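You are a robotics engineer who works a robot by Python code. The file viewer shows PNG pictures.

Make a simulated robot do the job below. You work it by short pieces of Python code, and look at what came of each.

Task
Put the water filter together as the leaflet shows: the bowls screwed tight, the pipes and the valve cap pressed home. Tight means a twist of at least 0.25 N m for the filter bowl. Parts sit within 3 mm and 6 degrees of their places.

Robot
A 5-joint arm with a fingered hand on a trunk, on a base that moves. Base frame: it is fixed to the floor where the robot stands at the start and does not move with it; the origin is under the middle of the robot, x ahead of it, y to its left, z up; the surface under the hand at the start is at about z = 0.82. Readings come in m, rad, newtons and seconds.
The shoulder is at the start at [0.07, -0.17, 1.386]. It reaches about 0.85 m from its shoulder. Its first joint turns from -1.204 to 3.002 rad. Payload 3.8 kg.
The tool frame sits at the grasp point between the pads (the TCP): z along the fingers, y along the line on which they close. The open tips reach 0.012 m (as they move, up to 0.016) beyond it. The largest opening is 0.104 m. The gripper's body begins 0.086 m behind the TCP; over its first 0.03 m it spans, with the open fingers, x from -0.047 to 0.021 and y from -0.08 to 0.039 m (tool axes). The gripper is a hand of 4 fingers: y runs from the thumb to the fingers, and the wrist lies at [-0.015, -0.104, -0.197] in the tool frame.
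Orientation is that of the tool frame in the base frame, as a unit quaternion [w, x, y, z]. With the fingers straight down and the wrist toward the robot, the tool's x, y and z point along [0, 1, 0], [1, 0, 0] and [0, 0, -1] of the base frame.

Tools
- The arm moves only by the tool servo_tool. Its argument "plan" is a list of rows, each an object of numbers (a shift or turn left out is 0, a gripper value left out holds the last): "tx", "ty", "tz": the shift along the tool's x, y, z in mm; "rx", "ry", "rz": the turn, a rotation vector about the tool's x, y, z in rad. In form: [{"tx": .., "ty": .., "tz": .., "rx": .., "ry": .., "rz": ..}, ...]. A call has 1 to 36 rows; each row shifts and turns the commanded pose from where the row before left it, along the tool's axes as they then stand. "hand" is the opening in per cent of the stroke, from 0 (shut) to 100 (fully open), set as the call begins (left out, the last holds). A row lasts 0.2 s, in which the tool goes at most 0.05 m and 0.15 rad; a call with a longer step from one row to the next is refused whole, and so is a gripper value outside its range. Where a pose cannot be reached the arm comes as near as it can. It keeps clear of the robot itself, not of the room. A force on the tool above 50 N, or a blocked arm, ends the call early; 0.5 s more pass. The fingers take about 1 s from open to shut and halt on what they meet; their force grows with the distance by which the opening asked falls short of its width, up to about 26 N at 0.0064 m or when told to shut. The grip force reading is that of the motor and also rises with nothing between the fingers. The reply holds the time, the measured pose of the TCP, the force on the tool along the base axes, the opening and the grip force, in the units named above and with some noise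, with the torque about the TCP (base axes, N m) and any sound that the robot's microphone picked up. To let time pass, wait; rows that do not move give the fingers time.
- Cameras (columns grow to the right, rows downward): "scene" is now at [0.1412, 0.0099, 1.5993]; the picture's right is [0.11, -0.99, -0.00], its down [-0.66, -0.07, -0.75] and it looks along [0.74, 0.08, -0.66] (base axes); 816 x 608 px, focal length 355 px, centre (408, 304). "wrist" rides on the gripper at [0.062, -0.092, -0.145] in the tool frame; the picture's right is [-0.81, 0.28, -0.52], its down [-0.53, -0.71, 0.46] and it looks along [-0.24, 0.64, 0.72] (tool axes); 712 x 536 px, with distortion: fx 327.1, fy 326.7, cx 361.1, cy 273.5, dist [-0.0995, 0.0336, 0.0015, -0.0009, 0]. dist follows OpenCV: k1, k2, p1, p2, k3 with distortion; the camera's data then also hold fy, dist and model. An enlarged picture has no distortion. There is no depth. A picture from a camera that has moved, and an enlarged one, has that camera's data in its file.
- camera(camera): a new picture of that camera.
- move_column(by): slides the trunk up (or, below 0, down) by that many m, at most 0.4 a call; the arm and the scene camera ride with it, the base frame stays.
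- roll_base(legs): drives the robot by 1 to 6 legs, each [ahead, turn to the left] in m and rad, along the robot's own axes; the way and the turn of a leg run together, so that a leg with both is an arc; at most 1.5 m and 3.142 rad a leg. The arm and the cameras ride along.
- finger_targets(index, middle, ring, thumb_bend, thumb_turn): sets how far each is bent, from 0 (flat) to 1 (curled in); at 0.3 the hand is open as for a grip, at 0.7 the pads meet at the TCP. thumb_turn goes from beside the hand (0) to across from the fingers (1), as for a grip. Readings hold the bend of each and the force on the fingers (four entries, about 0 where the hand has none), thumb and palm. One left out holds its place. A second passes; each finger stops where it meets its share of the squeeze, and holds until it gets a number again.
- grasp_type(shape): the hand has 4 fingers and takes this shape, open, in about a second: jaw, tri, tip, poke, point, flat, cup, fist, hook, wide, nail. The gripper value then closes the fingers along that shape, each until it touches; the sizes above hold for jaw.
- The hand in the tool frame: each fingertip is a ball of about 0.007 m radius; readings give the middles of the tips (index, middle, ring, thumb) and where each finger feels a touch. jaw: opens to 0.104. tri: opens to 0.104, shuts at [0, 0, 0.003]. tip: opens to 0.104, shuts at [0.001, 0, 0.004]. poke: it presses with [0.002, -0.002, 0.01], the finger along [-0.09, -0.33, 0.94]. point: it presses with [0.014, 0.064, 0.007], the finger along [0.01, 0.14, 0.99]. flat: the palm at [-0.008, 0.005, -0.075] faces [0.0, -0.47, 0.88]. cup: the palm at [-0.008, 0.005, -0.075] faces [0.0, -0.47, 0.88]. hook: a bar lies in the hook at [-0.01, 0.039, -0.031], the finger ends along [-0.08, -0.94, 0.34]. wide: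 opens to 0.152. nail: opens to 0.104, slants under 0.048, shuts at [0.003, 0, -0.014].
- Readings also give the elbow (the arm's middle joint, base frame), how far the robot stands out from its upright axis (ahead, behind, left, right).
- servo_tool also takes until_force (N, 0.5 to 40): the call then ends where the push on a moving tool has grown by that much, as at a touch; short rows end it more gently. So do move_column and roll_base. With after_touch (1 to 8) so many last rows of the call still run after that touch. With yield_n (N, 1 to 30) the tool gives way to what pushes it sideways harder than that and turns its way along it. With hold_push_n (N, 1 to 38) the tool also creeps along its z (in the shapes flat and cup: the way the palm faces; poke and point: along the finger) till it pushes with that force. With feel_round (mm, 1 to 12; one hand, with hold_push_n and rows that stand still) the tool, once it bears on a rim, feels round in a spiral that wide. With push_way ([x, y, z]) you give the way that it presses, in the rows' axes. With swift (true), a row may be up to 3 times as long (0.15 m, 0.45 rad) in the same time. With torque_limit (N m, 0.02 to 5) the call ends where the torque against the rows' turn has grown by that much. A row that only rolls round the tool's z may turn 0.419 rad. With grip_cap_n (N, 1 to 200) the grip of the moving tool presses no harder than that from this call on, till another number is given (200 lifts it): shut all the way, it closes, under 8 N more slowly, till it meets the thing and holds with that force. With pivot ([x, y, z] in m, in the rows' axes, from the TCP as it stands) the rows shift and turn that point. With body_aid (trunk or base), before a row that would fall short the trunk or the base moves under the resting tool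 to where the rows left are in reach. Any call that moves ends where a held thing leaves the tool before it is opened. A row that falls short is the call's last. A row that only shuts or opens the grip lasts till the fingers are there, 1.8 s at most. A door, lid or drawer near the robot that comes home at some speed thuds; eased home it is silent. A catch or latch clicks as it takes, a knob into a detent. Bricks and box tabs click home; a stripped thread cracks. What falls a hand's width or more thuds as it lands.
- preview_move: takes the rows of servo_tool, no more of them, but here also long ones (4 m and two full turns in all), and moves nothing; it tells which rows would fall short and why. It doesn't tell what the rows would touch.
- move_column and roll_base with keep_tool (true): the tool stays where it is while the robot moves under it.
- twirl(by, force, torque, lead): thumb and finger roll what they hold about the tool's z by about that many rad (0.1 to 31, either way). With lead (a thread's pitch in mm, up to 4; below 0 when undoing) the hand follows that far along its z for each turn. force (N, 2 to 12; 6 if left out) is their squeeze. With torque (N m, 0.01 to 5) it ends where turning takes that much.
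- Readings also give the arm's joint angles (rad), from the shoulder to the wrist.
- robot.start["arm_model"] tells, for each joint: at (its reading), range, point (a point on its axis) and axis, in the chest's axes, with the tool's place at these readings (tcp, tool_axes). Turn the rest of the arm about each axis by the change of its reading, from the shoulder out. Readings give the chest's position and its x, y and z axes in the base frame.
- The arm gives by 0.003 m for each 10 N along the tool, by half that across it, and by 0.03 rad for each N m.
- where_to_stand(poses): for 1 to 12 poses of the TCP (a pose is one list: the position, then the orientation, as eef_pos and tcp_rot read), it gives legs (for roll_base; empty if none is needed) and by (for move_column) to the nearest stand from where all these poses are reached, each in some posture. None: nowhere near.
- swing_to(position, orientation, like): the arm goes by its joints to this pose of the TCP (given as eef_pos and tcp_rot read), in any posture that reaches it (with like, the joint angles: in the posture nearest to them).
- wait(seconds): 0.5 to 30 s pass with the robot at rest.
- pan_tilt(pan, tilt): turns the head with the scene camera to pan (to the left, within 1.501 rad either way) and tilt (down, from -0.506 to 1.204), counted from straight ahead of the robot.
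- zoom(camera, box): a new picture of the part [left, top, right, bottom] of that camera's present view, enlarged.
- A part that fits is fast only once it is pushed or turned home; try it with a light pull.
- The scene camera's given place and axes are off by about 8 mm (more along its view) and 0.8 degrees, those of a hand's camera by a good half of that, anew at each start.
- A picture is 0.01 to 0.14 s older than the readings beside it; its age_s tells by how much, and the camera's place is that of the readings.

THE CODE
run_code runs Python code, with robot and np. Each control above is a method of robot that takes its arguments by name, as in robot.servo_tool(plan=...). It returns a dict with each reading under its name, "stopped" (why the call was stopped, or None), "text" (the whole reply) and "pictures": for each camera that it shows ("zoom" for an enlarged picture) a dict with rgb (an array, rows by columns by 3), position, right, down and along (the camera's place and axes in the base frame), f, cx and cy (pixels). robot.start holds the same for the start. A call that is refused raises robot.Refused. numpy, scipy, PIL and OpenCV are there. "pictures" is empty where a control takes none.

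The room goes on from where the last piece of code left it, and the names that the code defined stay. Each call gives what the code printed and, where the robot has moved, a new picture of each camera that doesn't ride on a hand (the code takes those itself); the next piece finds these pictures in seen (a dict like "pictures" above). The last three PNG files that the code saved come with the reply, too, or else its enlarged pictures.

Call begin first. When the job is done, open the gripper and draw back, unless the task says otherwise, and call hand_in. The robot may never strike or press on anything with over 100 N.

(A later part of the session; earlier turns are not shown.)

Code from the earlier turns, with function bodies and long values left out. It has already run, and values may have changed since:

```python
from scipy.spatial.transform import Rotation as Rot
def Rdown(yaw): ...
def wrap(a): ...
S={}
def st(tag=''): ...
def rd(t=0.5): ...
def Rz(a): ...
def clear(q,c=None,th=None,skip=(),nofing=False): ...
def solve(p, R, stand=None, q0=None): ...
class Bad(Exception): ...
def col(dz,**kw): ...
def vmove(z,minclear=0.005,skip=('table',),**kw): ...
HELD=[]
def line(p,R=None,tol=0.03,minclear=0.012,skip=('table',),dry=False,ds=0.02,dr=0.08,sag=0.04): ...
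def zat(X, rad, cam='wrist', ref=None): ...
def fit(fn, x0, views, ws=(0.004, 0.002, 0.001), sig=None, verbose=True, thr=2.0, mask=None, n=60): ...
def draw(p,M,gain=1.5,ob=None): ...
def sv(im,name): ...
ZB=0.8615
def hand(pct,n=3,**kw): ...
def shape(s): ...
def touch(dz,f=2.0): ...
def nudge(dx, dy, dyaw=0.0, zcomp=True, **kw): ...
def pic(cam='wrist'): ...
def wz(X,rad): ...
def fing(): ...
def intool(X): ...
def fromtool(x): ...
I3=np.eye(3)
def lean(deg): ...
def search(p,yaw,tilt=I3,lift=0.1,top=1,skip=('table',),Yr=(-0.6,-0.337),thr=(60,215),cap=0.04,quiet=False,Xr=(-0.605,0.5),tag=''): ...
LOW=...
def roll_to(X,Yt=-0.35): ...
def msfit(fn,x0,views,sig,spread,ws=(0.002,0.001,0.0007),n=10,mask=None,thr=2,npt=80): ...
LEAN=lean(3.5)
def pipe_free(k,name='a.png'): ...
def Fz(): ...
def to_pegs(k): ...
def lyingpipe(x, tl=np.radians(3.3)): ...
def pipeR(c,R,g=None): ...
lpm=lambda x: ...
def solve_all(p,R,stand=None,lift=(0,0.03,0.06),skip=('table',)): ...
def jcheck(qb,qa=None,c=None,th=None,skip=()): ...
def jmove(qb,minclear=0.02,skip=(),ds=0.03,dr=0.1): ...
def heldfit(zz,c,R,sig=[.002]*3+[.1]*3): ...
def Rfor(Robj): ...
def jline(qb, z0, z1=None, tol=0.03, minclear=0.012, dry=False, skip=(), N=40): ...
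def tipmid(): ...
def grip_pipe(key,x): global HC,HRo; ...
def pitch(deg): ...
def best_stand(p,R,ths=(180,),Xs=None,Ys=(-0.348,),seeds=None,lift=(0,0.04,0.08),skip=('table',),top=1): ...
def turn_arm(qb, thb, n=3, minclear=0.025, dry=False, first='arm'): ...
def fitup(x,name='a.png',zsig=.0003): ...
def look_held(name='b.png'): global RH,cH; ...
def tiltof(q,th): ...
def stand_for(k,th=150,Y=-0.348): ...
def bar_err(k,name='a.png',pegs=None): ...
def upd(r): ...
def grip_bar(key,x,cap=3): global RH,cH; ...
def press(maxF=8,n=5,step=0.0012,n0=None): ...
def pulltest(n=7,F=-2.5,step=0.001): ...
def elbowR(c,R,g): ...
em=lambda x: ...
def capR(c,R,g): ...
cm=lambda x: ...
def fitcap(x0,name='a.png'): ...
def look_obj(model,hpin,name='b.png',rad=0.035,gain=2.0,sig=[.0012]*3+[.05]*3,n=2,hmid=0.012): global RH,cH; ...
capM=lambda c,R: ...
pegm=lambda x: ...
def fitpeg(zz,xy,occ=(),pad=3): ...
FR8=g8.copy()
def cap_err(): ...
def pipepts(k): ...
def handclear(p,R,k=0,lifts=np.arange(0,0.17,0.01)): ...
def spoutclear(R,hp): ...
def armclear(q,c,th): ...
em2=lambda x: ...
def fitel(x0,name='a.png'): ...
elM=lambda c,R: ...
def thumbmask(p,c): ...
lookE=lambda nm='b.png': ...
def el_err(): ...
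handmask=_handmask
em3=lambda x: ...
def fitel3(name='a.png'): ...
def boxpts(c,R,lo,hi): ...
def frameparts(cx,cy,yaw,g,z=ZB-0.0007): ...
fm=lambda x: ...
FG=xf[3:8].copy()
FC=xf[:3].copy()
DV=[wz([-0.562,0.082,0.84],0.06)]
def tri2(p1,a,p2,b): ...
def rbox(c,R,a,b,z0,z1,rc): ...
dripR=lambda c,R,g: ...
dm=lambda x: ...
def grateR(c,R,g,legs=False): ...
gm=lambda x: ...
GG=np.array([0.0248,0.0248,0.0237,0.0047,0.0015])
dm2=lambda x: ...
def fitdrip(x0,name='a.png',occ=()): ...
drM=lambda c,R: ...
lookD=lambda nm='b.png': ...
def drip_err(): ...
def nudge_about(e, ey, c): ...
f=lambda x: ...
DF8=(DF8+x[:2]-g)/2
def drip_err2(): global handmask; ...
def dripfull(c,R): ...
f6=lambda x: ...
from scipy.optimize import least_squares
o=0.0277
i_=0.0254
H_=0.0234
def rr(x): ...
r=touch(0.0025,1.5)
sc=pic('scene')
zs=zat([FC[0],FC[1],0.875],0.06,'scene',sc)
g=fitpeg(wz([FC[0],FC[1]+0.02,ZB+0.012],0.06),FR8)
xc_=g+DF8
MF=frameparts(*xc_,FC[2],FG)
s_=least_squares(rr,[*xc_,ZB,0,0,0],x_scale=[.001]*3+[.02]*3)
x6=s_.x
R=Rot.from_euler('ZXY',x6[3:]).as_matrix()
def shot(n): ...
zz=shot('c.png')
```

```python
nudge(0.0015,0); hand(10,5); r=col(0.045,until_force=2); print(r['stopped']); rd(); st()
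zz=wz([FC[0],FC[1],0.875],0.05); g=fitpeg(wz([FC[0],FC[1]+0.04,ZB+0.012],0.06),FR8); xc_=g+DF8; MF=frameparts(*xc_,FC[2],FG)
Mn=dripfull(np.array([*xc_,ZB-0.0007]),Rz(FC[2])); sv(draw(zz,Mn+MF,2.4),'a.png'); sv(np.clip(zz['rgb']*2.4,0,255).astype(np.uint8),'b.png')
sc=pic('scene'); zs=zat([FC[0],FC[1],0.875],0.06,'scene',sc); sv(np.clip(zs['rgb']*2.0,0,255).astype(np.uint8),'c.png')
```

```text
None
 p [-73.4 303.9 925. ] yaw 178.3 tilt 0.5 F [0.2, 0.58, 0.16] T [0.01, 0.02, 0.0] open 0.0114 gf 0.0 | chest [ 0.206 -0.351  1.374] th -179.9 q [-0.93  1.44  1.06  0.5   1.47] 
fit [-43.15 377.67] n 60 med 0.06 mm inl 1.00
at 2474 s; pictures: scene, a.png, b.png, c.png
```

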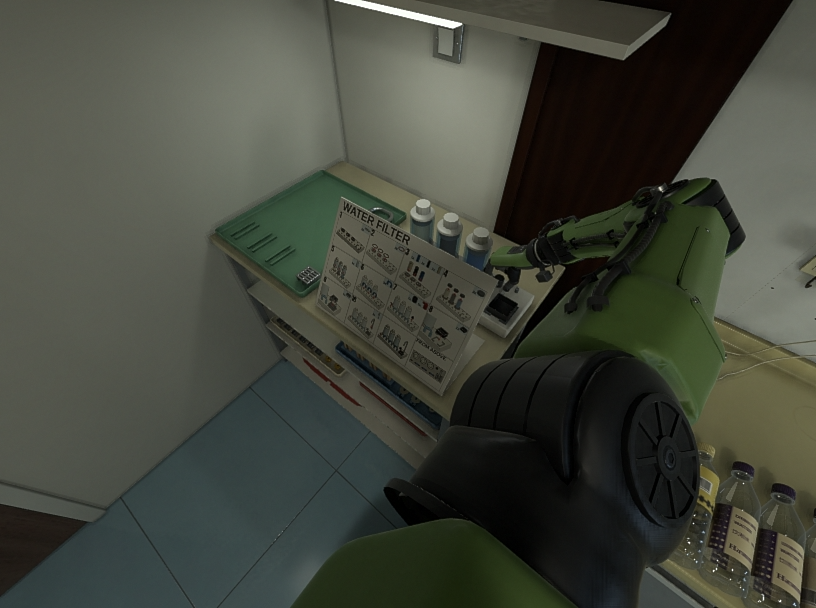

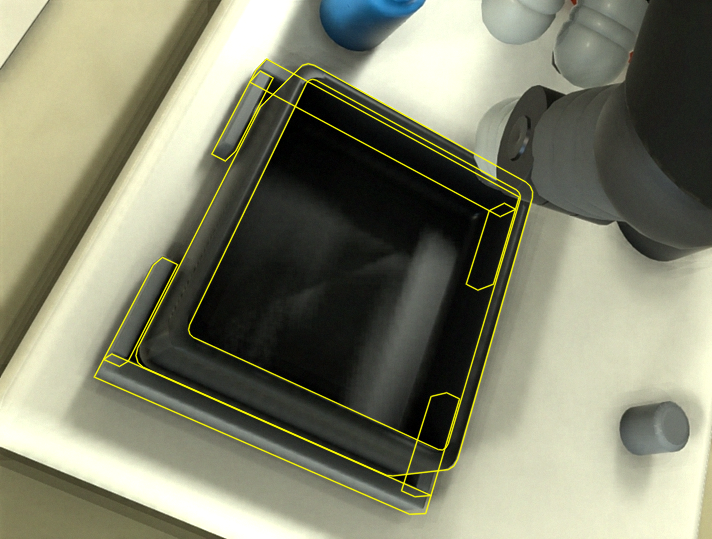

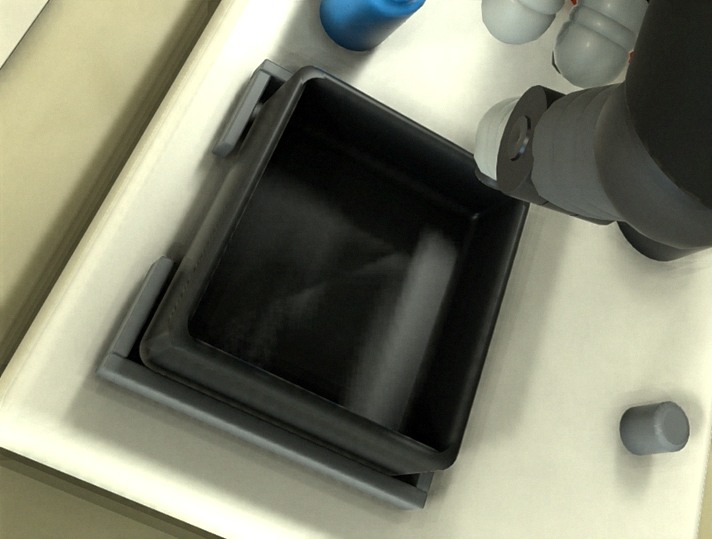

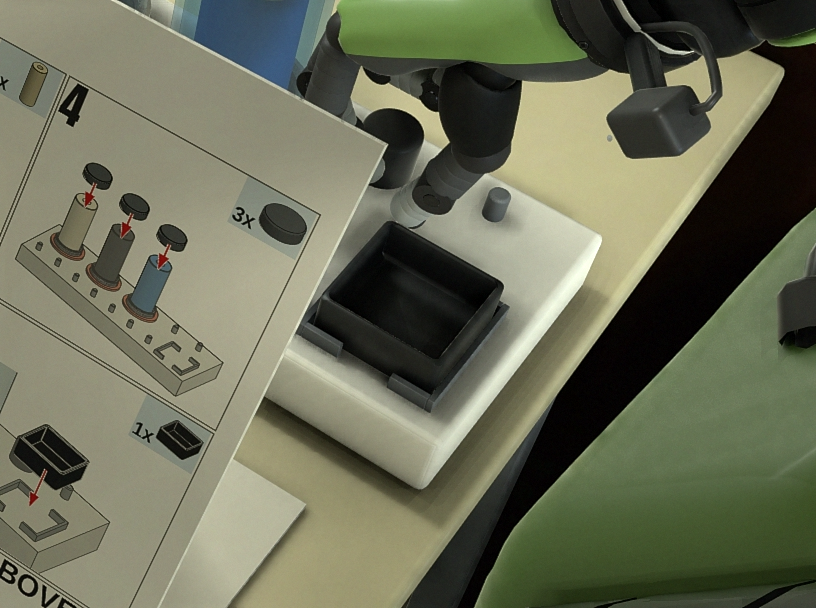

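```python
LOW['dripP']=([-0.075,0.268,0.8],[-0.016,0.327,0.885])
a=robot.zoom(camera='scene',box=[404,338,454,388])['pictures']['zoom']; sv(np.clip(a['rgb']*2.0,0,255).astype(np.uint8),'a.png')
a=robot.zoom(camera='scene',box=[312,282,356,326])['pictures']['zoom']; sv(np.clip(a['rgb']*2.0,0,255).astype(np.uint8),'b.png')
a=robot.zoom(camera='scene',box=[345,305,420,370])['pictures']['zoom']; sv(np.clip(a['rgb']*2.0,0,255).astype(np.uint8),'c.png')
```

```text
at 2474 s; pictures: a.png, b.png, c.png
```

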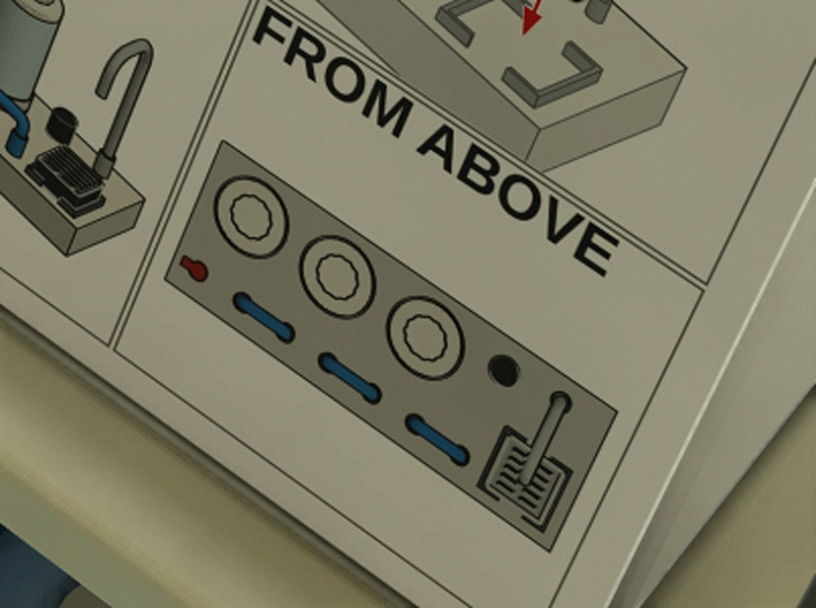

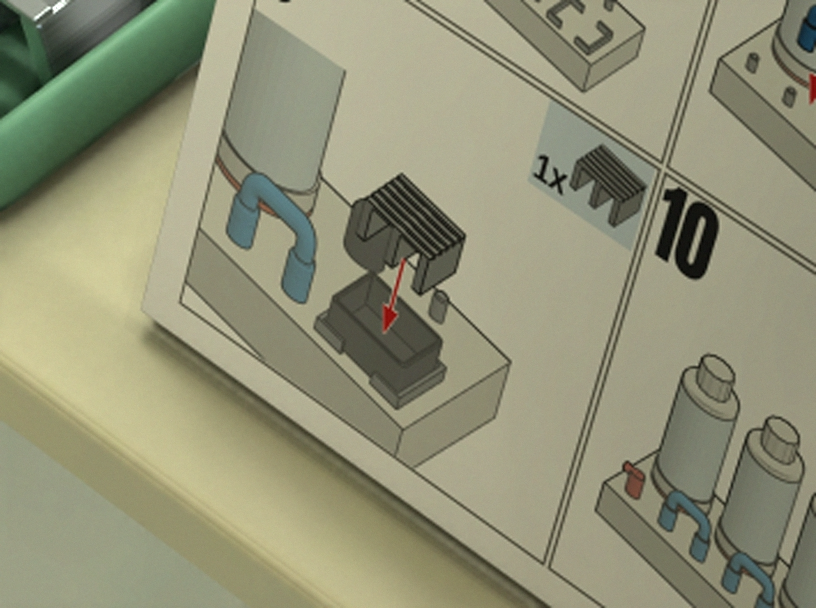

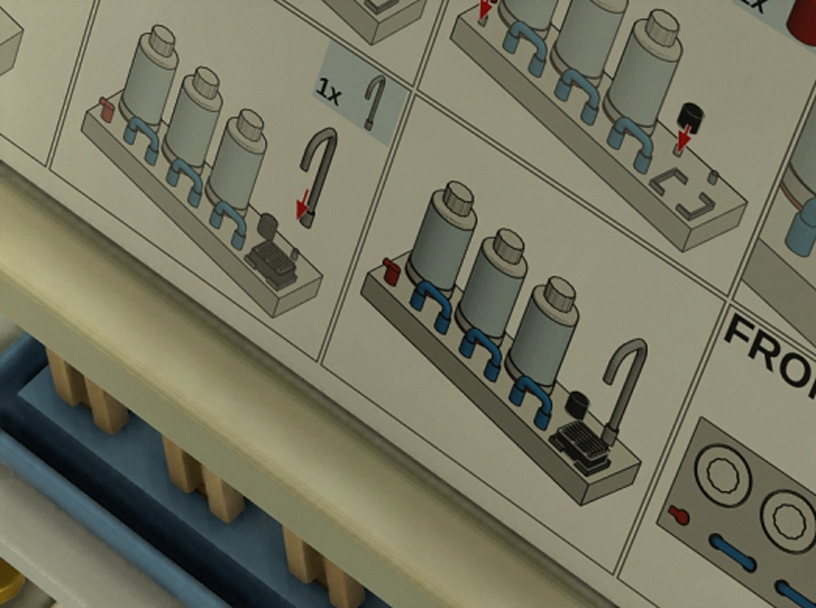

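```python
shape('tip'); hand(57,5); bg=LOW.pop('grate')
for ln in (10,16,22):
  for pt in (0,):
    search([-0.5357,0.0781,0.85],179,lean(ln),lift=0.06,tag='X lean %d'%ln,thr=(100,230),top=2,Yr=(-0.36,-0.337))
    search([-0.5357,0.0781,0.85],179,lean(ln),lift=0.06,tag='X far lean %d'%ln,thr=(175,185),top=1,Yr=(-0.6,-0.337))
for ln in (0,-12):
    search([-0.5357,0.0781,0.85],89,lean(ln),lift=0.06,tag='Y lean %d'%ln,thr=(100,230),top=2,Yr=(-0.36,-0.337))
for yw in (150,160):
    search([-0.55,0.0781,0.86],yw,I3,lift=0.06,tag='drag',thr=(175,185),top=1,Yr=(-0.36,-0.337))
LOW['grate']=bg
```

```text
X lean 10 179 arm=0.039 hand=(0.003, 'leaf', 25) X=-0.605 Y=-0.355 cz=1.36 th=139 sv=0.109 q=[-1.06  1.23  1.92 -0.05  0.55]
X lean 10 179 arm=0.039 hand=(0.003, 'leaf', 25) X=-0.596 Y=-0.349 cz=1.38 th=144 sv=0.107 q=[-1.06  1.1   1.86 -0.03  0.49]
X far lean 10 179 arm=0.039 hand=(0.003, 'leaf', 25) X=-0.321 Y=-0.589 cz=1.35 th=179 sv=0.11 q=[-0.87  1.25  1.08  0.34  1.15]
X lean 16 179 arm=0.055 hand=(0.005, 'leaf', 15) X=-0.604 Y=-0.36 cz=1.37 th=139 sv=0.099 q=[-1.02  1.11  1.92 -0.1   0.38]
X lean 16 179 arm=0.055 hand=(0.005, 'leaf', 15) X=-0.604 Y=-0.355 cz=1.33 th=134 sv=0.098 q=[-1.02  1.25  2.04 -0.18  0.45]
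X far lean 16 179 arm=0.055 hand=(0.005, 'leaf', 15) X=-0.052 Y=-0.534 cz=1.19 th=179 sv=0.099 q=[-1.02  2.02  1.32  0.    1.87]
X lean 22 179 arm=0.07 hand=(0.008, 'leaf', 15) X=-0.603 Y=-0.359 cz=1.34 th=134 sv=0.088 q=[-0.97  1.12  2.04 -0.23  0.27]
X lean 22 179 arm=0.07 hand=(0.008, 'leaf', 15) X=-0.602 Y=-0.347 cz=1.38 th=139 sv=0.087 q=[-0.97  0.93  1.92 -0.15  0.15]
X far lean 22 179 arm=0.07 hand=(0.008, 'leaf', 15) X=-0.065 Y=-0.575 cz=1.19 th=179 sv=0.094 q=[-1.03  1.99  1.26 -0.02  1.77]
Y lean 0 89 arm=0.045 hand=(0.02, 'leaf', 20) X=-0.419 Y=-0.351 cz=1.28 th=164 sv=0.073 q=[-0.72  0.86  2.4  -1.7   1.89]
Y lean 0 89 arm=0.041 hand=(0.02, 'leaf', 20) X=-0.389 Y=-0.348 cz=1.3 th=169 sv=0.072 q=[-0.7   0.83  2.34 -1.7   1.93]
Y lean -12 89 arm=0.041 hand=(0.003, 'leaf', 20) X=-0.244 Y=-0.359 cz=1.32 th=179 sv=0.074 q=[-0.52  0.79  2.1  -1.54  2.06]
Y lean -12 89 arm=0.043 hand=(0.003, 'leaf', 20) X=-0.195 Y=-0.35 cz=1.34 th=184 sv=0.073 q=[-0.44  0.75  1.98 -1.53  2.06]
drag 150 arm=0.06 hand=(0.018, 'leaf', 25) X=-0.207 Y=-0.36 cz=1.27 th=175 sv=0.052 q=[-1.08  1.95  2.1  -0.81  2.32]
drag 160 arm=0.044 hand=(0.008, 'leaf', 25) X=-0.118 Y=-0.357 cz=1.24 th=175 sv=0.076 q=[-1.06  2.23  1.92 -0.55  2.45]
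at 2477 s; pictures: scene
```

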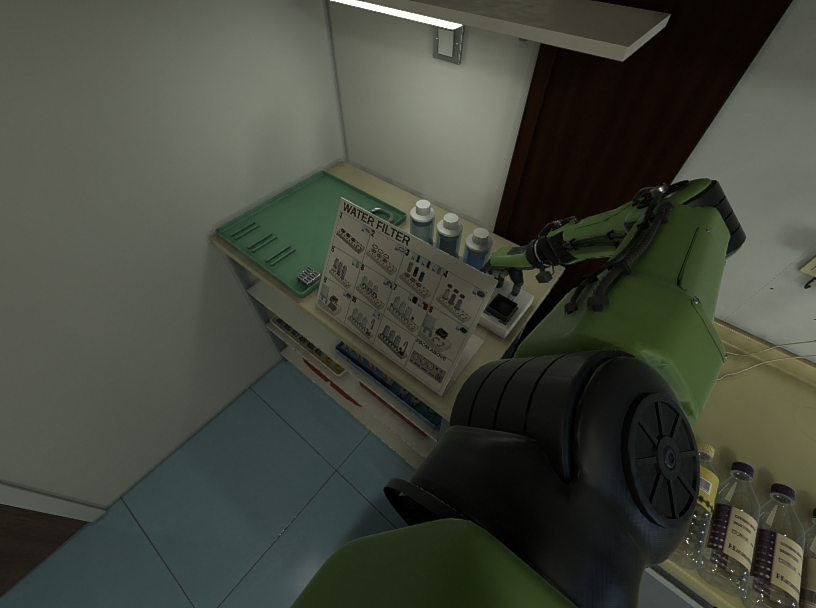

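```python
vmove(0.99,minclear=0.004); print(line((S['c'][0]-0.29,0.275,1.02),Rdown(np.pi)@LEAN,minclear=0.008)); 
print(line((S['c'][0]-0.24,0.275,0.99),Rdown(np.pi)@LEAN,minclear=0.008,dry=True))
roll_to(-0.45); print(line((S['c'][0]-0.2,0.25,0.96),Rdown(np.pi)@LEAN)); roll_to(-0.595,Yt=-0.355); rd(); st()
RG=Rdown(np.radians(179.2))@lean(14); bg=LOW.pop('grate')
for th in (134,138,142,146):
    s=solve([-0.5357,0.0781,0.85],RG,(*S['c'][:2],np.radians(th)),np.array([-1.04,1.15,1.92,-0.08,0.45])); print(th,s and (np.round(s[0],2),round(s[1],2),round(s[2],3),clear(s[0],[*S['c'][:2],s[1]],np.radians(th),skip=('table',))))
LOW['grate']=bg
```

```text
(0.042, 'tall', 0)
((0.0551, 'tall', 0), np.float64(1.485), np.float64(1.4855), array([-0.9099,  1.2885,  1.167 ,  0.3524,  1.2526]))
(0.0737, 'leaf', 28)
 p [-797.6  247.   947.6] yaw -180.0 tilt 3.4 F [-0.26, 0.4, 0.04] T [0.03, 0.01, 0.01] open 0.0589 gf 0.1 | chest [-0.594 -0.357  1.484] th -179.3 q [-0.9   1.15  1.16  0.35  1.12] 
134 (array([-1.02,  1.32,  2.06, -0.18,  0.54]), np.float64(1.33), np.float64(0.099), (0.0047, 'leaf', 15))
138 (array([-1.03,  1.2 ,  1.98, -0.14,  0.47]), np.float64(1.35), np.float64(0.1), (0.0047, 'leaf', 15))
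142 (array([-1.03,  1.09,  1.89, -0.08,  0.42]), np.float64(1.38), np.float64(0.1), (0.0047, 'leaf', 15))
146 (array([-1.02,  0.98,  1.8 , -0.02,  0.37]), np.float64(1.4), np.float64(0.099), (0.0047, 'leaf', 15))
at 2491 s; pictures: scene
```

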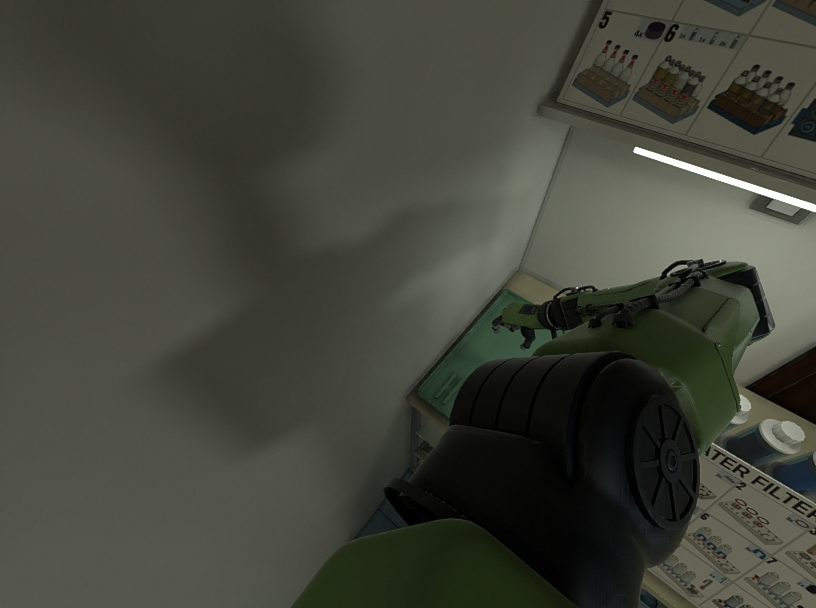

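```python
s=solve([-0.66,0.10,0.95],RG,(*S['c'][:2],np.radians(138)),np.array([-1.03,1.2,1.98,-0.14,0.47])); print(s); print(turn_arm(s[0],138,n=4,dry=True))
print(turn_arm(s[0],138,n=4)); rd(); st()
print(line((-0.60,0.075,0.93),RG)); print(line((-0.5357,0.072,0.905),RG,minclear=0.008)); rd(); st()
gm2=lambda x:grateR(np.array([x[0],x[1],0.8265]),Rz(x[2]),GG)
def gocc2(x): return [(rbox(np.array([x[0],x[1],0.8265]),Rz(x[2]),0.0248,0.0248,0.0222,0.0237,0.0002),0)]
def fitgr(x0,name='a.png',n=12):
    zz=wz([x0[0],x0[1],0.845],0.042); x=msfit(gm2,x0,[zz],sig=[.004,.004,.05],spread=np.array([.0015,.0015,.01]),ws=(0.0012,0.0008,0.0005),mask=handmask,n=n,npt=50); sv(draw(zz,gm2(x),1.4),name); return x
xg=fitgr([-0.5357,0.0781,-0.013])
sc=pic('scene'); zs=zat([-0.49,0.07,0.93],0.13,'scene',sc); sv(np.clip(zs['rgb']*1.6,0,255).astype(np.uint8),'c.png')
```

```text
(array([-0.8888,  1.7218,  2.3043, -0.4764,  1.0106]), np.float64(1.3304490807969245), np.float64(0.07565368894491396))
((0.0535, 'wall', 3), array([[-0.846,  0.22 ,  0.963],
       [-0.734,  0.257,  0.963],
       [-0.82 ,  0.2  ,  0.999],
       [-0.713,  0.232,  0.999],
       [-0.781,  0.166,  1.039],
       [-0.681,  0.192,  1.039],
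       [-0.731,  0.12 ,  1.082],
       [-0.64 ,  0.137,  1.082],
       [-0.66 ,  0.1  ,  1.103]]))
(0.0535, 'wall', 3)
 p [-657.9  101.3 1101.9] yaw 179.4 tilt 14.1 F [-0.31, 0.33, 0.47] T [-0.01, -0.04, 0.0] open 0.0589 gf 0.0 | chest [-0.594 -0.357  1.485] th 138.1 q [-0.89  1.71  2.3  -0.47  1.  ] 
(0.0684, 'low', 12)
(0.0187, 'leaf', 13)
 p [-535.3   71.7  905.4] yaw 179.3 tilt 14.1 F [0.17, 0.06, -0.06] T [0.03, 0.03, -0.02] open 0.0589 gf 0.1 | chest [-0.593 -0.357  1.407] th 138.1 q [-1.03  1.18  1.99 -0.14  0.45] 
msfit [-535.63   78.03  -15.87] score 89.6
at 2513 s; pictures: scene, a.png, c.png
```

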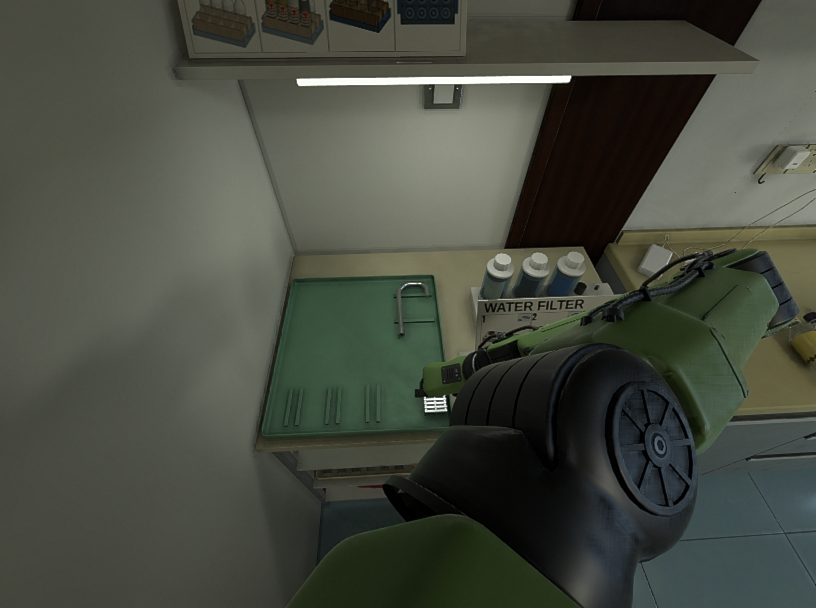

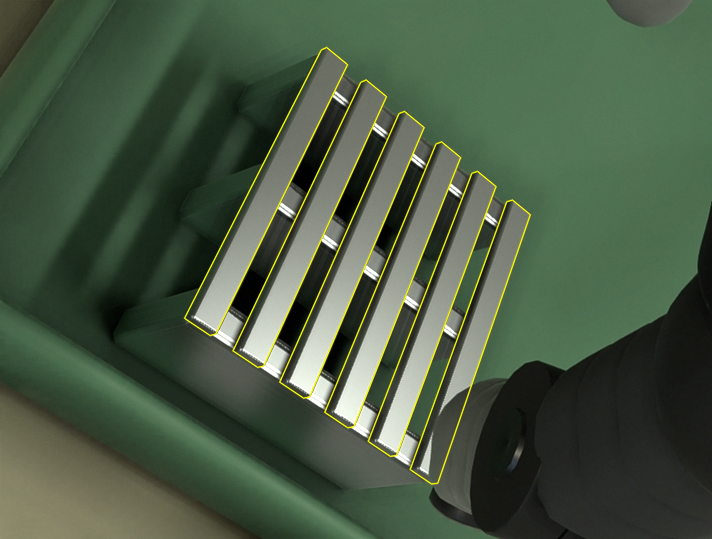

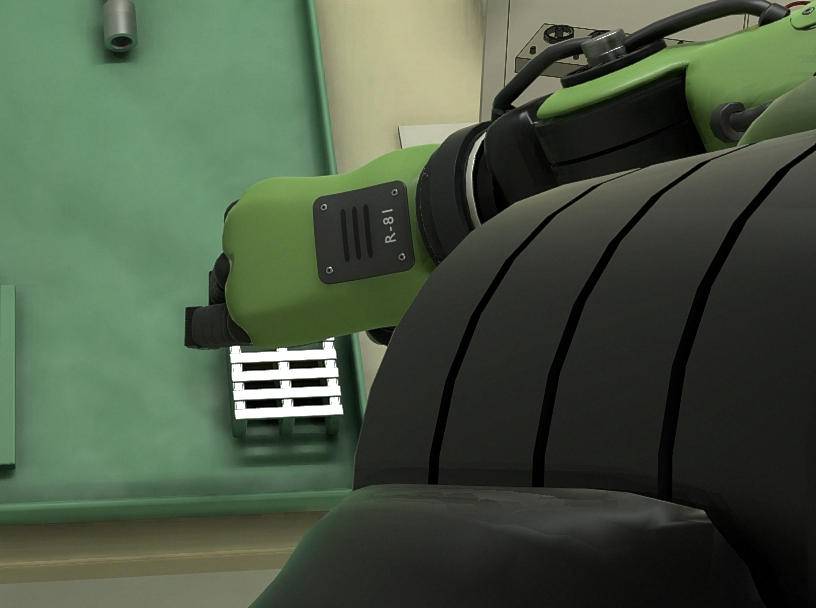

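```python
LOW.pop('grate'); GQ=np.array([0,-0.0015,0.0034])
nudge(*(xg[:2]-fromtool(GQ)[:2]),dyaw=wrap(np.pi+xg[2]-S['yaw'])); r=touch(fromtool(GQ)[2]-0.86,2.0); print(r['stopped']); rd(); st()
xg=fitgr(xg,n=5); e=xg[:2]-fromtool(GQ)[:2]; print(e*1000)
if np.linalg.norm(e)>0.001: nudge(*e)
r=touch(fromtool(GQ)[2]-0.846,1.8); print(r['stopped']); rd(); st(); fing()
xg=fitgr(xg,n=5); print('off',(intool([xg[0],xg[1],fromtool(GQ)[2]])-GQ)*1000,'h',fromtool(GQ)[2]-0.8265)
```

```text
None
 p [-536.9   79.   863.4] yaw 178.8 tilt 13.7 F [-0.21, 0.31, 0.12] T [0.01, 0.03, -0.06] open 0.0589 gf 0.1 | chest [-0.594 -0.357  1.362] th 138.1 q [-1.03  1.2   1.98 -0.13  0.48] 
msfit [-535.03   78.53  -16.75] score 61.9
[ 0.358  -1.2124]
the force on the tool changed by as much as was asked; the commanded pose is now the measured one
 p [-536.1   76.7  852.5] yaw 178.8 tilt 13.5 F [-0.2, 0.21, 1.16] T [-0.03, 0.03, -0.02] open 0.0585 gf 0.2 | chest [-0.594 -0.356  1.356] th 138.1 q [-1.03  1.2   1.98 -0.13  0.48] 
  touch [None, None, None, [0.0008, -0.037, 0.0093]] ff [0.1, 0.0, 0.0, 0.0, 0.8, 0.0] tips [[0.3, 37.6, 3.9], [-8.9, -4.3, -46.9], [-24.7, -7.2, -55.2], [0.2, -38.0, 2.8]]
msfit [-534.53   78.21   -4.31] score 52.5
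off [-0.6963 -0.0489  0.1669] h 0.022686038764052285
at 2521 s; pictures: scene, a.png
```

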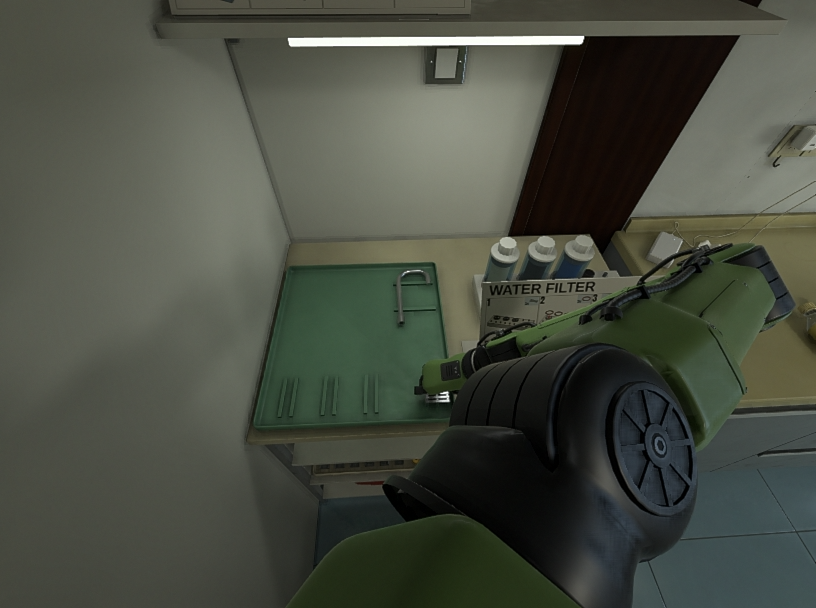

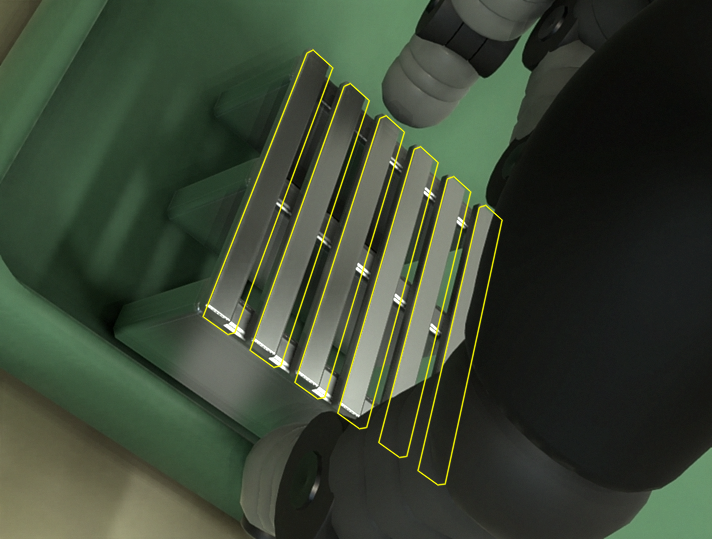

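```python
col(0.0007); hand(0,10,grip_cap_n=2.5); rd(); st(); fing()
for k in range(3):
    nudge(-0.008,0); st()
fing(); hand(57,6); rd(); st()
x0=np.array([*fromtool(GQ)[:2],-0.015]); col(0.012); rd(); xg=fitgr(x0,n=14)
```

```text
p [-537.    76.   854.2] yaw 178.8 tilt 13.6 F [-0.71, -0.56, 1.74] T [-0.05, 0.05, 0.0] open 0.0446 gf 2.3 | chest [-0.593 -0.358  1.355] th 138.1 q [-1.03  1.2   1.98 -0.13  0.48] 
  touch [[-0.0006, 0.0222, 0.0051], None, None, [0.0001, -0.0307, 0.0072]] ff [2.1, 0.0, 0.1, 0.1, 3.6, 0.0] tips [[-0.1, 26.6, 3.7], [-8.9, -3.6, -51.9], [-25.1, -6.4, -58.7], [0.1, -33.4, 2.8]]
 p [-549.2   73.2  858.4] yaw 178.8 tilt 13.9 F [-3.3, -2.5, 26.1] T [-0.2, 0.11, -0.17] open 0.0349 gf 2.0 | chest [-0.593 -0.359  1.35 ] th 138.0 q [-1.02  1.22  2.03 -0.18  0.5 ] 
 p [-555.7   73.8  858.9] yaw 178.8 tilt 13.9 F [-2.2, -4.8, 28.6] T [-0.18, 0.04, -0.16] open 0.0349 gf 2.4 | chest [-0.594 -0.359  1.344] th 138.0 q [-1.01  1.23  2.05 -0.21  0.52] 
 p [-564.5   72.8  858.7] yaw 179.0 tilt 13.9 F [-2.9, -3.2, 25.7] T [-0.14, -0.01, -0.1] open 0.0344 gf 2.8 | chest [-0.594 -0.361  1.336] th 138.1 q [-1.01  1.25  2.08 -0.23  0.53] 
  touch [[0.0003, 0.0173, 0.0091], None, None, [-0.0047, -0.0303, 0.0103]] ff [17.6, 0.0, 0.0, 0.0, 14.6, 0.1] tips [[0.4, 17.0, 2.3], [-8.9, -3.6, -51.9], [-25.1, -6.4, -58.7], [-3.1, -29.6, 3.4]]
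 p [-567.5   73.9  858.7] yaw 179.0 tilt 13.8 F [0.06, 0.03, -0.24] T [0.0, 0.02, 0.0] open 0.0596 gf 0.2 | chest [-0.595 -0.357  1.337] th 138.1 q [-1.01  1.25  2.09 -0.25  0.53] 
msfit [-566.66   77.35  -45.56] score 51.3
at 2534 s; pictures: scene, a.png
```

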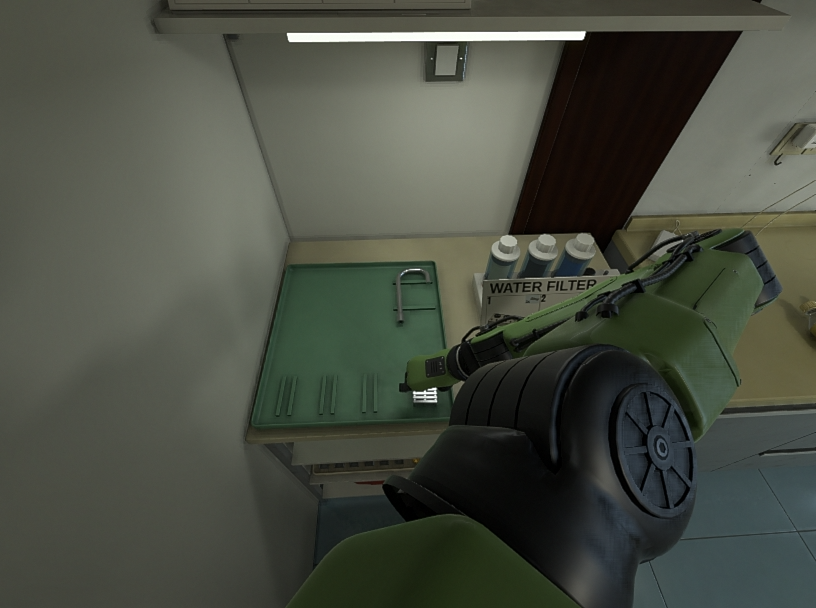

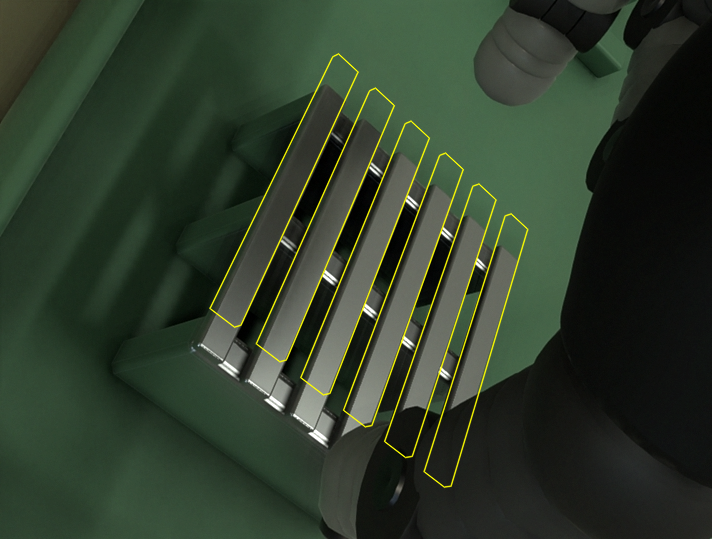

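```python
xg=fitgr(np.array([-0.5603,0.0772,-0.04]),n=14); print(np.degrees(xg[2])); st()
sc=pic('scene'); zs=zat([-0.55,0.08,0.85],0.07,'scene',sc); sv(np.clip(zs['rgb']*1.4,0,255).astype(np.uint8),'c.png')
```

```text
msfit [-559.9    77.03  -51.11] score 58.8
-2.928295060697468
 p [-565.8   75.2  871.1] yaw 179.0 tilt 13.8 F [0.27, 0.19, -0.14] T [0.0, -0.01, 0.0] open 0.0596 gf 0.0 | chest [-0.594 -0.357  1.348] th 138.1 q [-1.01  1.25  2.09 -0.24  0.53]
at 2534 s; pictures: a.png, c.png
```

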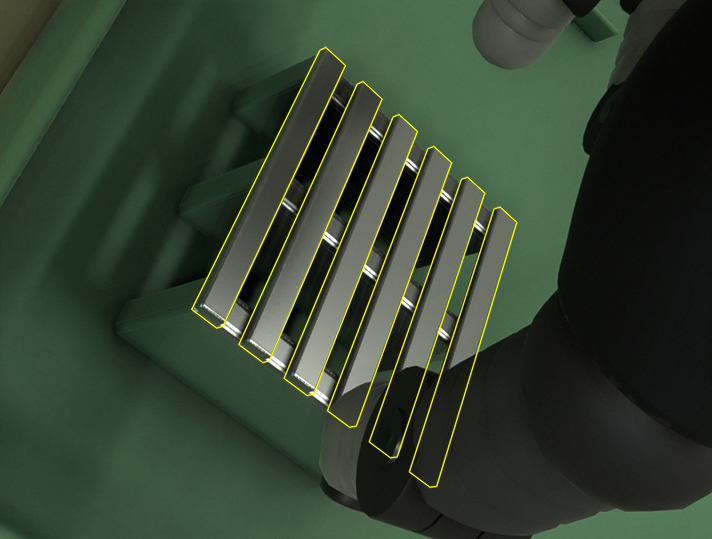

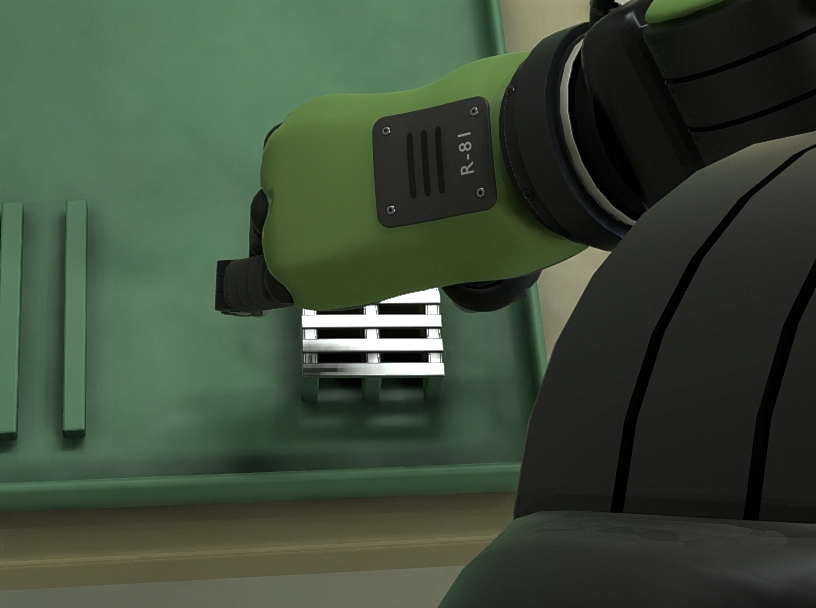

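```python
nudge(*(xg[:2]-fromtool(GQ)[:2]),dyaw=wrap(np.pi+xg[2]-S['yaw'])); rd(); st()
xg=fitgr(xg,n=6); e=xg[:2]-fromtool(GQ)[:2]; print(e*1000)
if np.linalg.norm(e)>0.0012: nudge(*e); rd(); xg=fitgr(xg,n=6); print((xg[:2]-fromtool(GQ)[:2])*1000)
r=touch(fromtool(GQ)[2]-0.8452,1.8); print(r['stopped']); rd(); st(); fing()
if r['stopped'] and fromtool(GQ)[2]>0.8468: raise Bad('early touch')
hG=fromtool(GQ)[2]-0.8265; print('h',hG)
hand(0,9,grip_cap_n=5); rd(); st(); fing(); xg=fitgr(xg,n=8)
cH=intool([xg[0],xg[1],0.8265]); RH=S['R'].T@Rz(xg[2]); col(0.008)
grM=lambda c,R:grateR(c,R,GG)
def look_grate(nm='b.png',sig=[.0006]*3+[.03]*3):
    global cH,RH
    rd(); zz=wz(fromtool(cH+RH@[0,0,0.018]),0.042); pin=np.array([0,0,hG]); P0=fromtool(cH+RH@pin); R0_=S['R']@RH
    def pose(x): R=Rot.from_rotvec(x[3:]).as_matrix()@R0_; return P0+x[:3]-R@pin,R
    f=lambda x:grM(*pose(x))
    x=fit(f,np.zeros(6),[zz],sig=sig,ws=(0.001,0.0007,0.0005),mask=handmask,verbose=False,n=50); c,R=pose(x); sv(draw(zz,f(x)+[(rbox(c,R,0.0248,0.0248,0,0.0001,0.001),0)],1.5),nm)
    cH=intool(c); RH=S['R'].T@R
    print('t %.0f pin in tool'%S['r']['time_s'],np.round((cH+RH@pin)*1000,1),'ZXY',np.round(np.degrees(Rot.from_matrix(R).as_euler('ZXY')),1),'open %.1f gf %.1f'%(S['r']['opening']*1000,S['r']['gripper_force']),(np.array(S['r']['fingertips'])[[0,3]]*1000).round(1).tolist()); return c,R
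look_grate(); upd(robot.wait(seconds=8)); look_grate('c.png'); fing(); st()
```

```text
p [-561.9   75.3  871.8] yaw 177.1 tilt 13.9 F [0.23, 0.29, 0.05] T [0.0, 0.0, 0.01] open 0.0596 gf 0.0 | chest [-0.593 -0.357  1.354] th 138.1 q [-1.    1.22  2.08 -0.25  0.53] 
msfit [-560.81   76.67  -55.12] score 67.8
[-0.4348  0.585 ]
None
 p [-561.9   74.8  847.4] yaw 177.1 tilt 13.9 F [-0.08, 0.09, -0.1] T [-0.02, 0.01, 0.0] open 0.0596 gf 0.1 | chest [-0.593 -0.357  1.33 ] th 138.1 q [-1.    1.22  2.08 -0.25  0.53] 
  touch None ff [0.1, 0.0, 0.1, 0.0, 0.1, 0.1] tips [[0.2, 36.9, 4.0], [-9.0, -4.2, -46.8], [-24.7, -6.8, -57.2], [0.2, -38.0, 3.4]]
h 0.0175810986802466
 p [-561.9   74.8  847.5] yaw 177.1 tilt 13.9 F [-0.02, -0.01, -0.25] T [0.02, -0.03, 0.01] open 0.0465 gf 5.3 | chest [-0.593 -0.357  1.33 ] th 138.1 q [-1.    1.22  2.08 -0.25  0.53] 
  touch [[-0.0009, 0.0239, 0.0037], None, None, [-0.0001, -0.0258, 0.003]] ff [4.8, 0.1, 0.0, 0.1, 4.7, 0.0] tips [[0.3, 29.6, 4.1], [-9.9, -3.6, -57.0], [-24.3, -4.9, -64.4], [-0.6, -31.9, 2.8]]
msfit [-559.39   76.18  -47.7 ] score 51.8
t 2543 pin in tool [-0.6 -2.5  3.7] ZXY [-2.8 -0.3 -0.2] open 46.5 gf 4.8 [[0.3, 29.6, 4.1], [0.0, -31.6, 3.2]]
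t 2551 pin in tool [-0.5 -2.5  3.7] ZXY [-3.  -0.2 -0. ] open 46.1 gf 5.1 [[0.3, 29.6, 4.1], [1.2, -31.9, 3.0]]
  touch [[-0.0002, 0.0242, 0.0035], None, None, [-0.0002, -0.0256, 0.003]] ff [4.5, 0.1, 0.0, 0.1, 4.7, 0.1] tips [[0.3, 29.6, 4.1], [-9.9, -3.6, -57.0], [-24.3, -4.9, -64.4], [1.2, -31.9, 3.0]]
 p [-562.7   74.6  855.3] yaw 177.1 tilt 13.9 F [-0.06, -0.49, -0.42] T [-0.02, 0.03, 0.0] open 0.0461 gf 5.1 | chest [-0.594 -0.357  1.339] th 138.1 q [-1.    1.22  2.08 -0.25  0.53]
at 2551 s; pictures: scene, a.png, b.png, c.png
```

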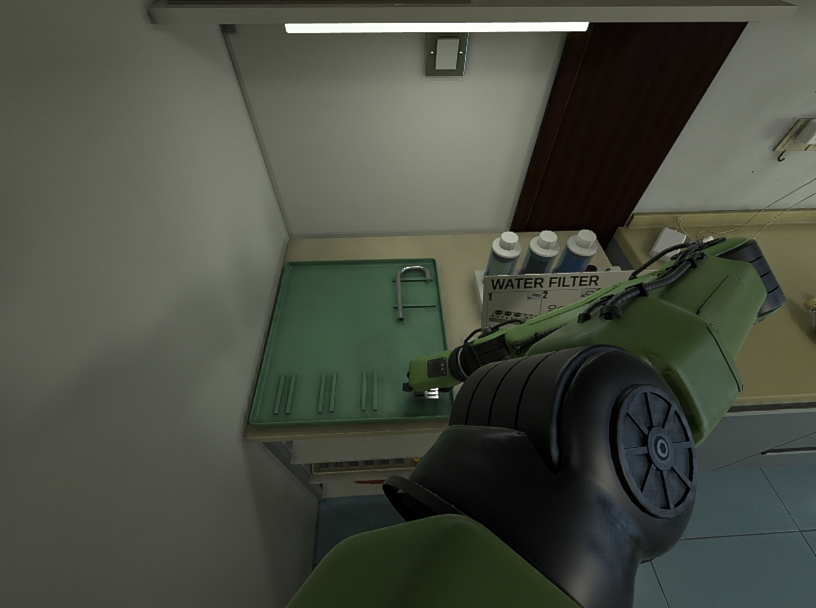

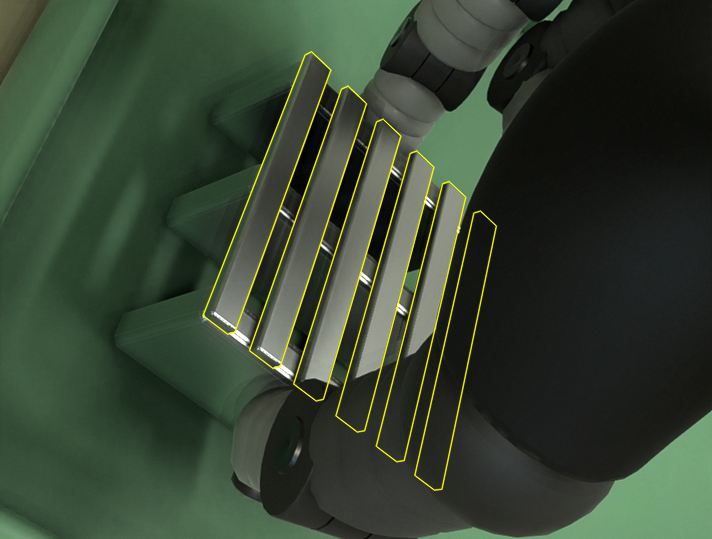

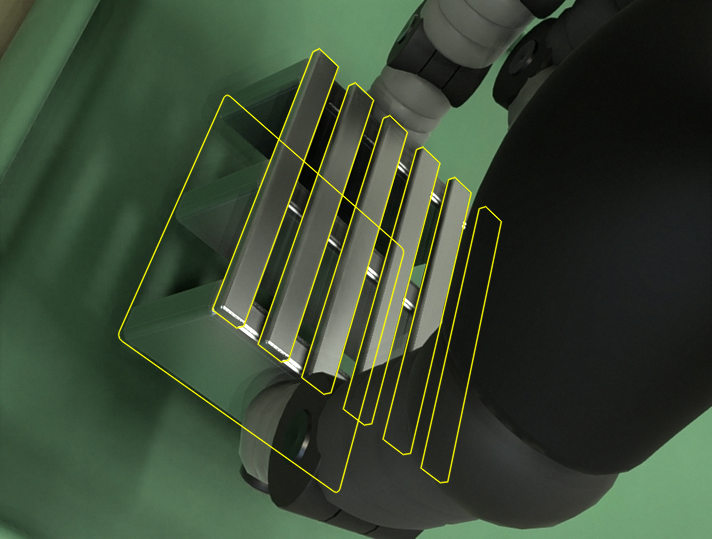

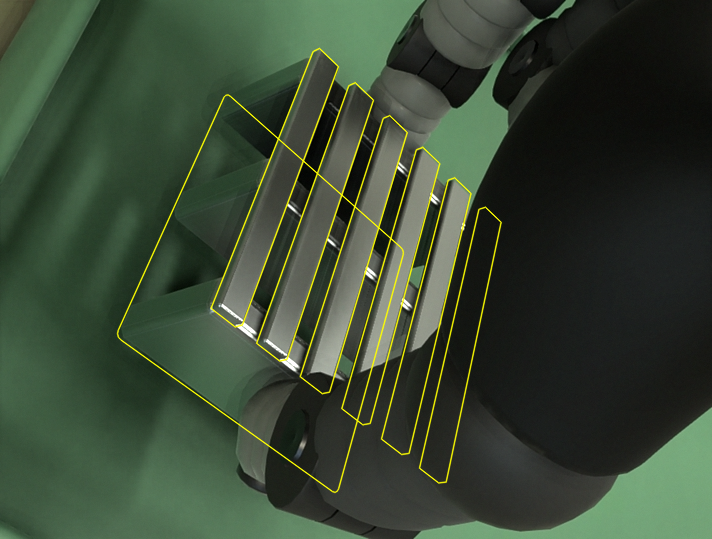

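```python
def legs(c,R,wl=0.006):
    return [(boxpts(c,R,[x0-wl/2,-0.0248,0],[x0+wl/2,0.0248,0.0222]),0) for x0 in (-0.0248+wl/2,0,0.0248-wl/2)]
c=fromtool(cH); R=S['R']@RH
zz=wz(c+R@[0,-0.018,0.012],0.03); sv(np.clip(zz['rgb']*2.6,0,255).astype(np.uint8),'a.png'); sv(draw(zz,legs(c,R)+grM(c,R)[:1],2.6),'b.png')
c5=np.array([-0.5365,0.0785,0.8265]); x5=msfit(gm2,[-0.5365,0.0785,-0.013],[DV[5]],sig=[.004,.004,.05],spread=np.array([.001,.001,.01]),ws=(0.0012,0.0008,0.0005),n=10,npt=50); c5[:2]=x5[:2]
sv(draw(DV[5],legs(c5,Rz(x5[2]))+grM(c5,Rz(x5[2])),1.8),'c.png')
```

```text
msfit [-536.78   77.44  -14.36] score 83.1
at 2551 s; pictures: a.png, b.png, c.png
```

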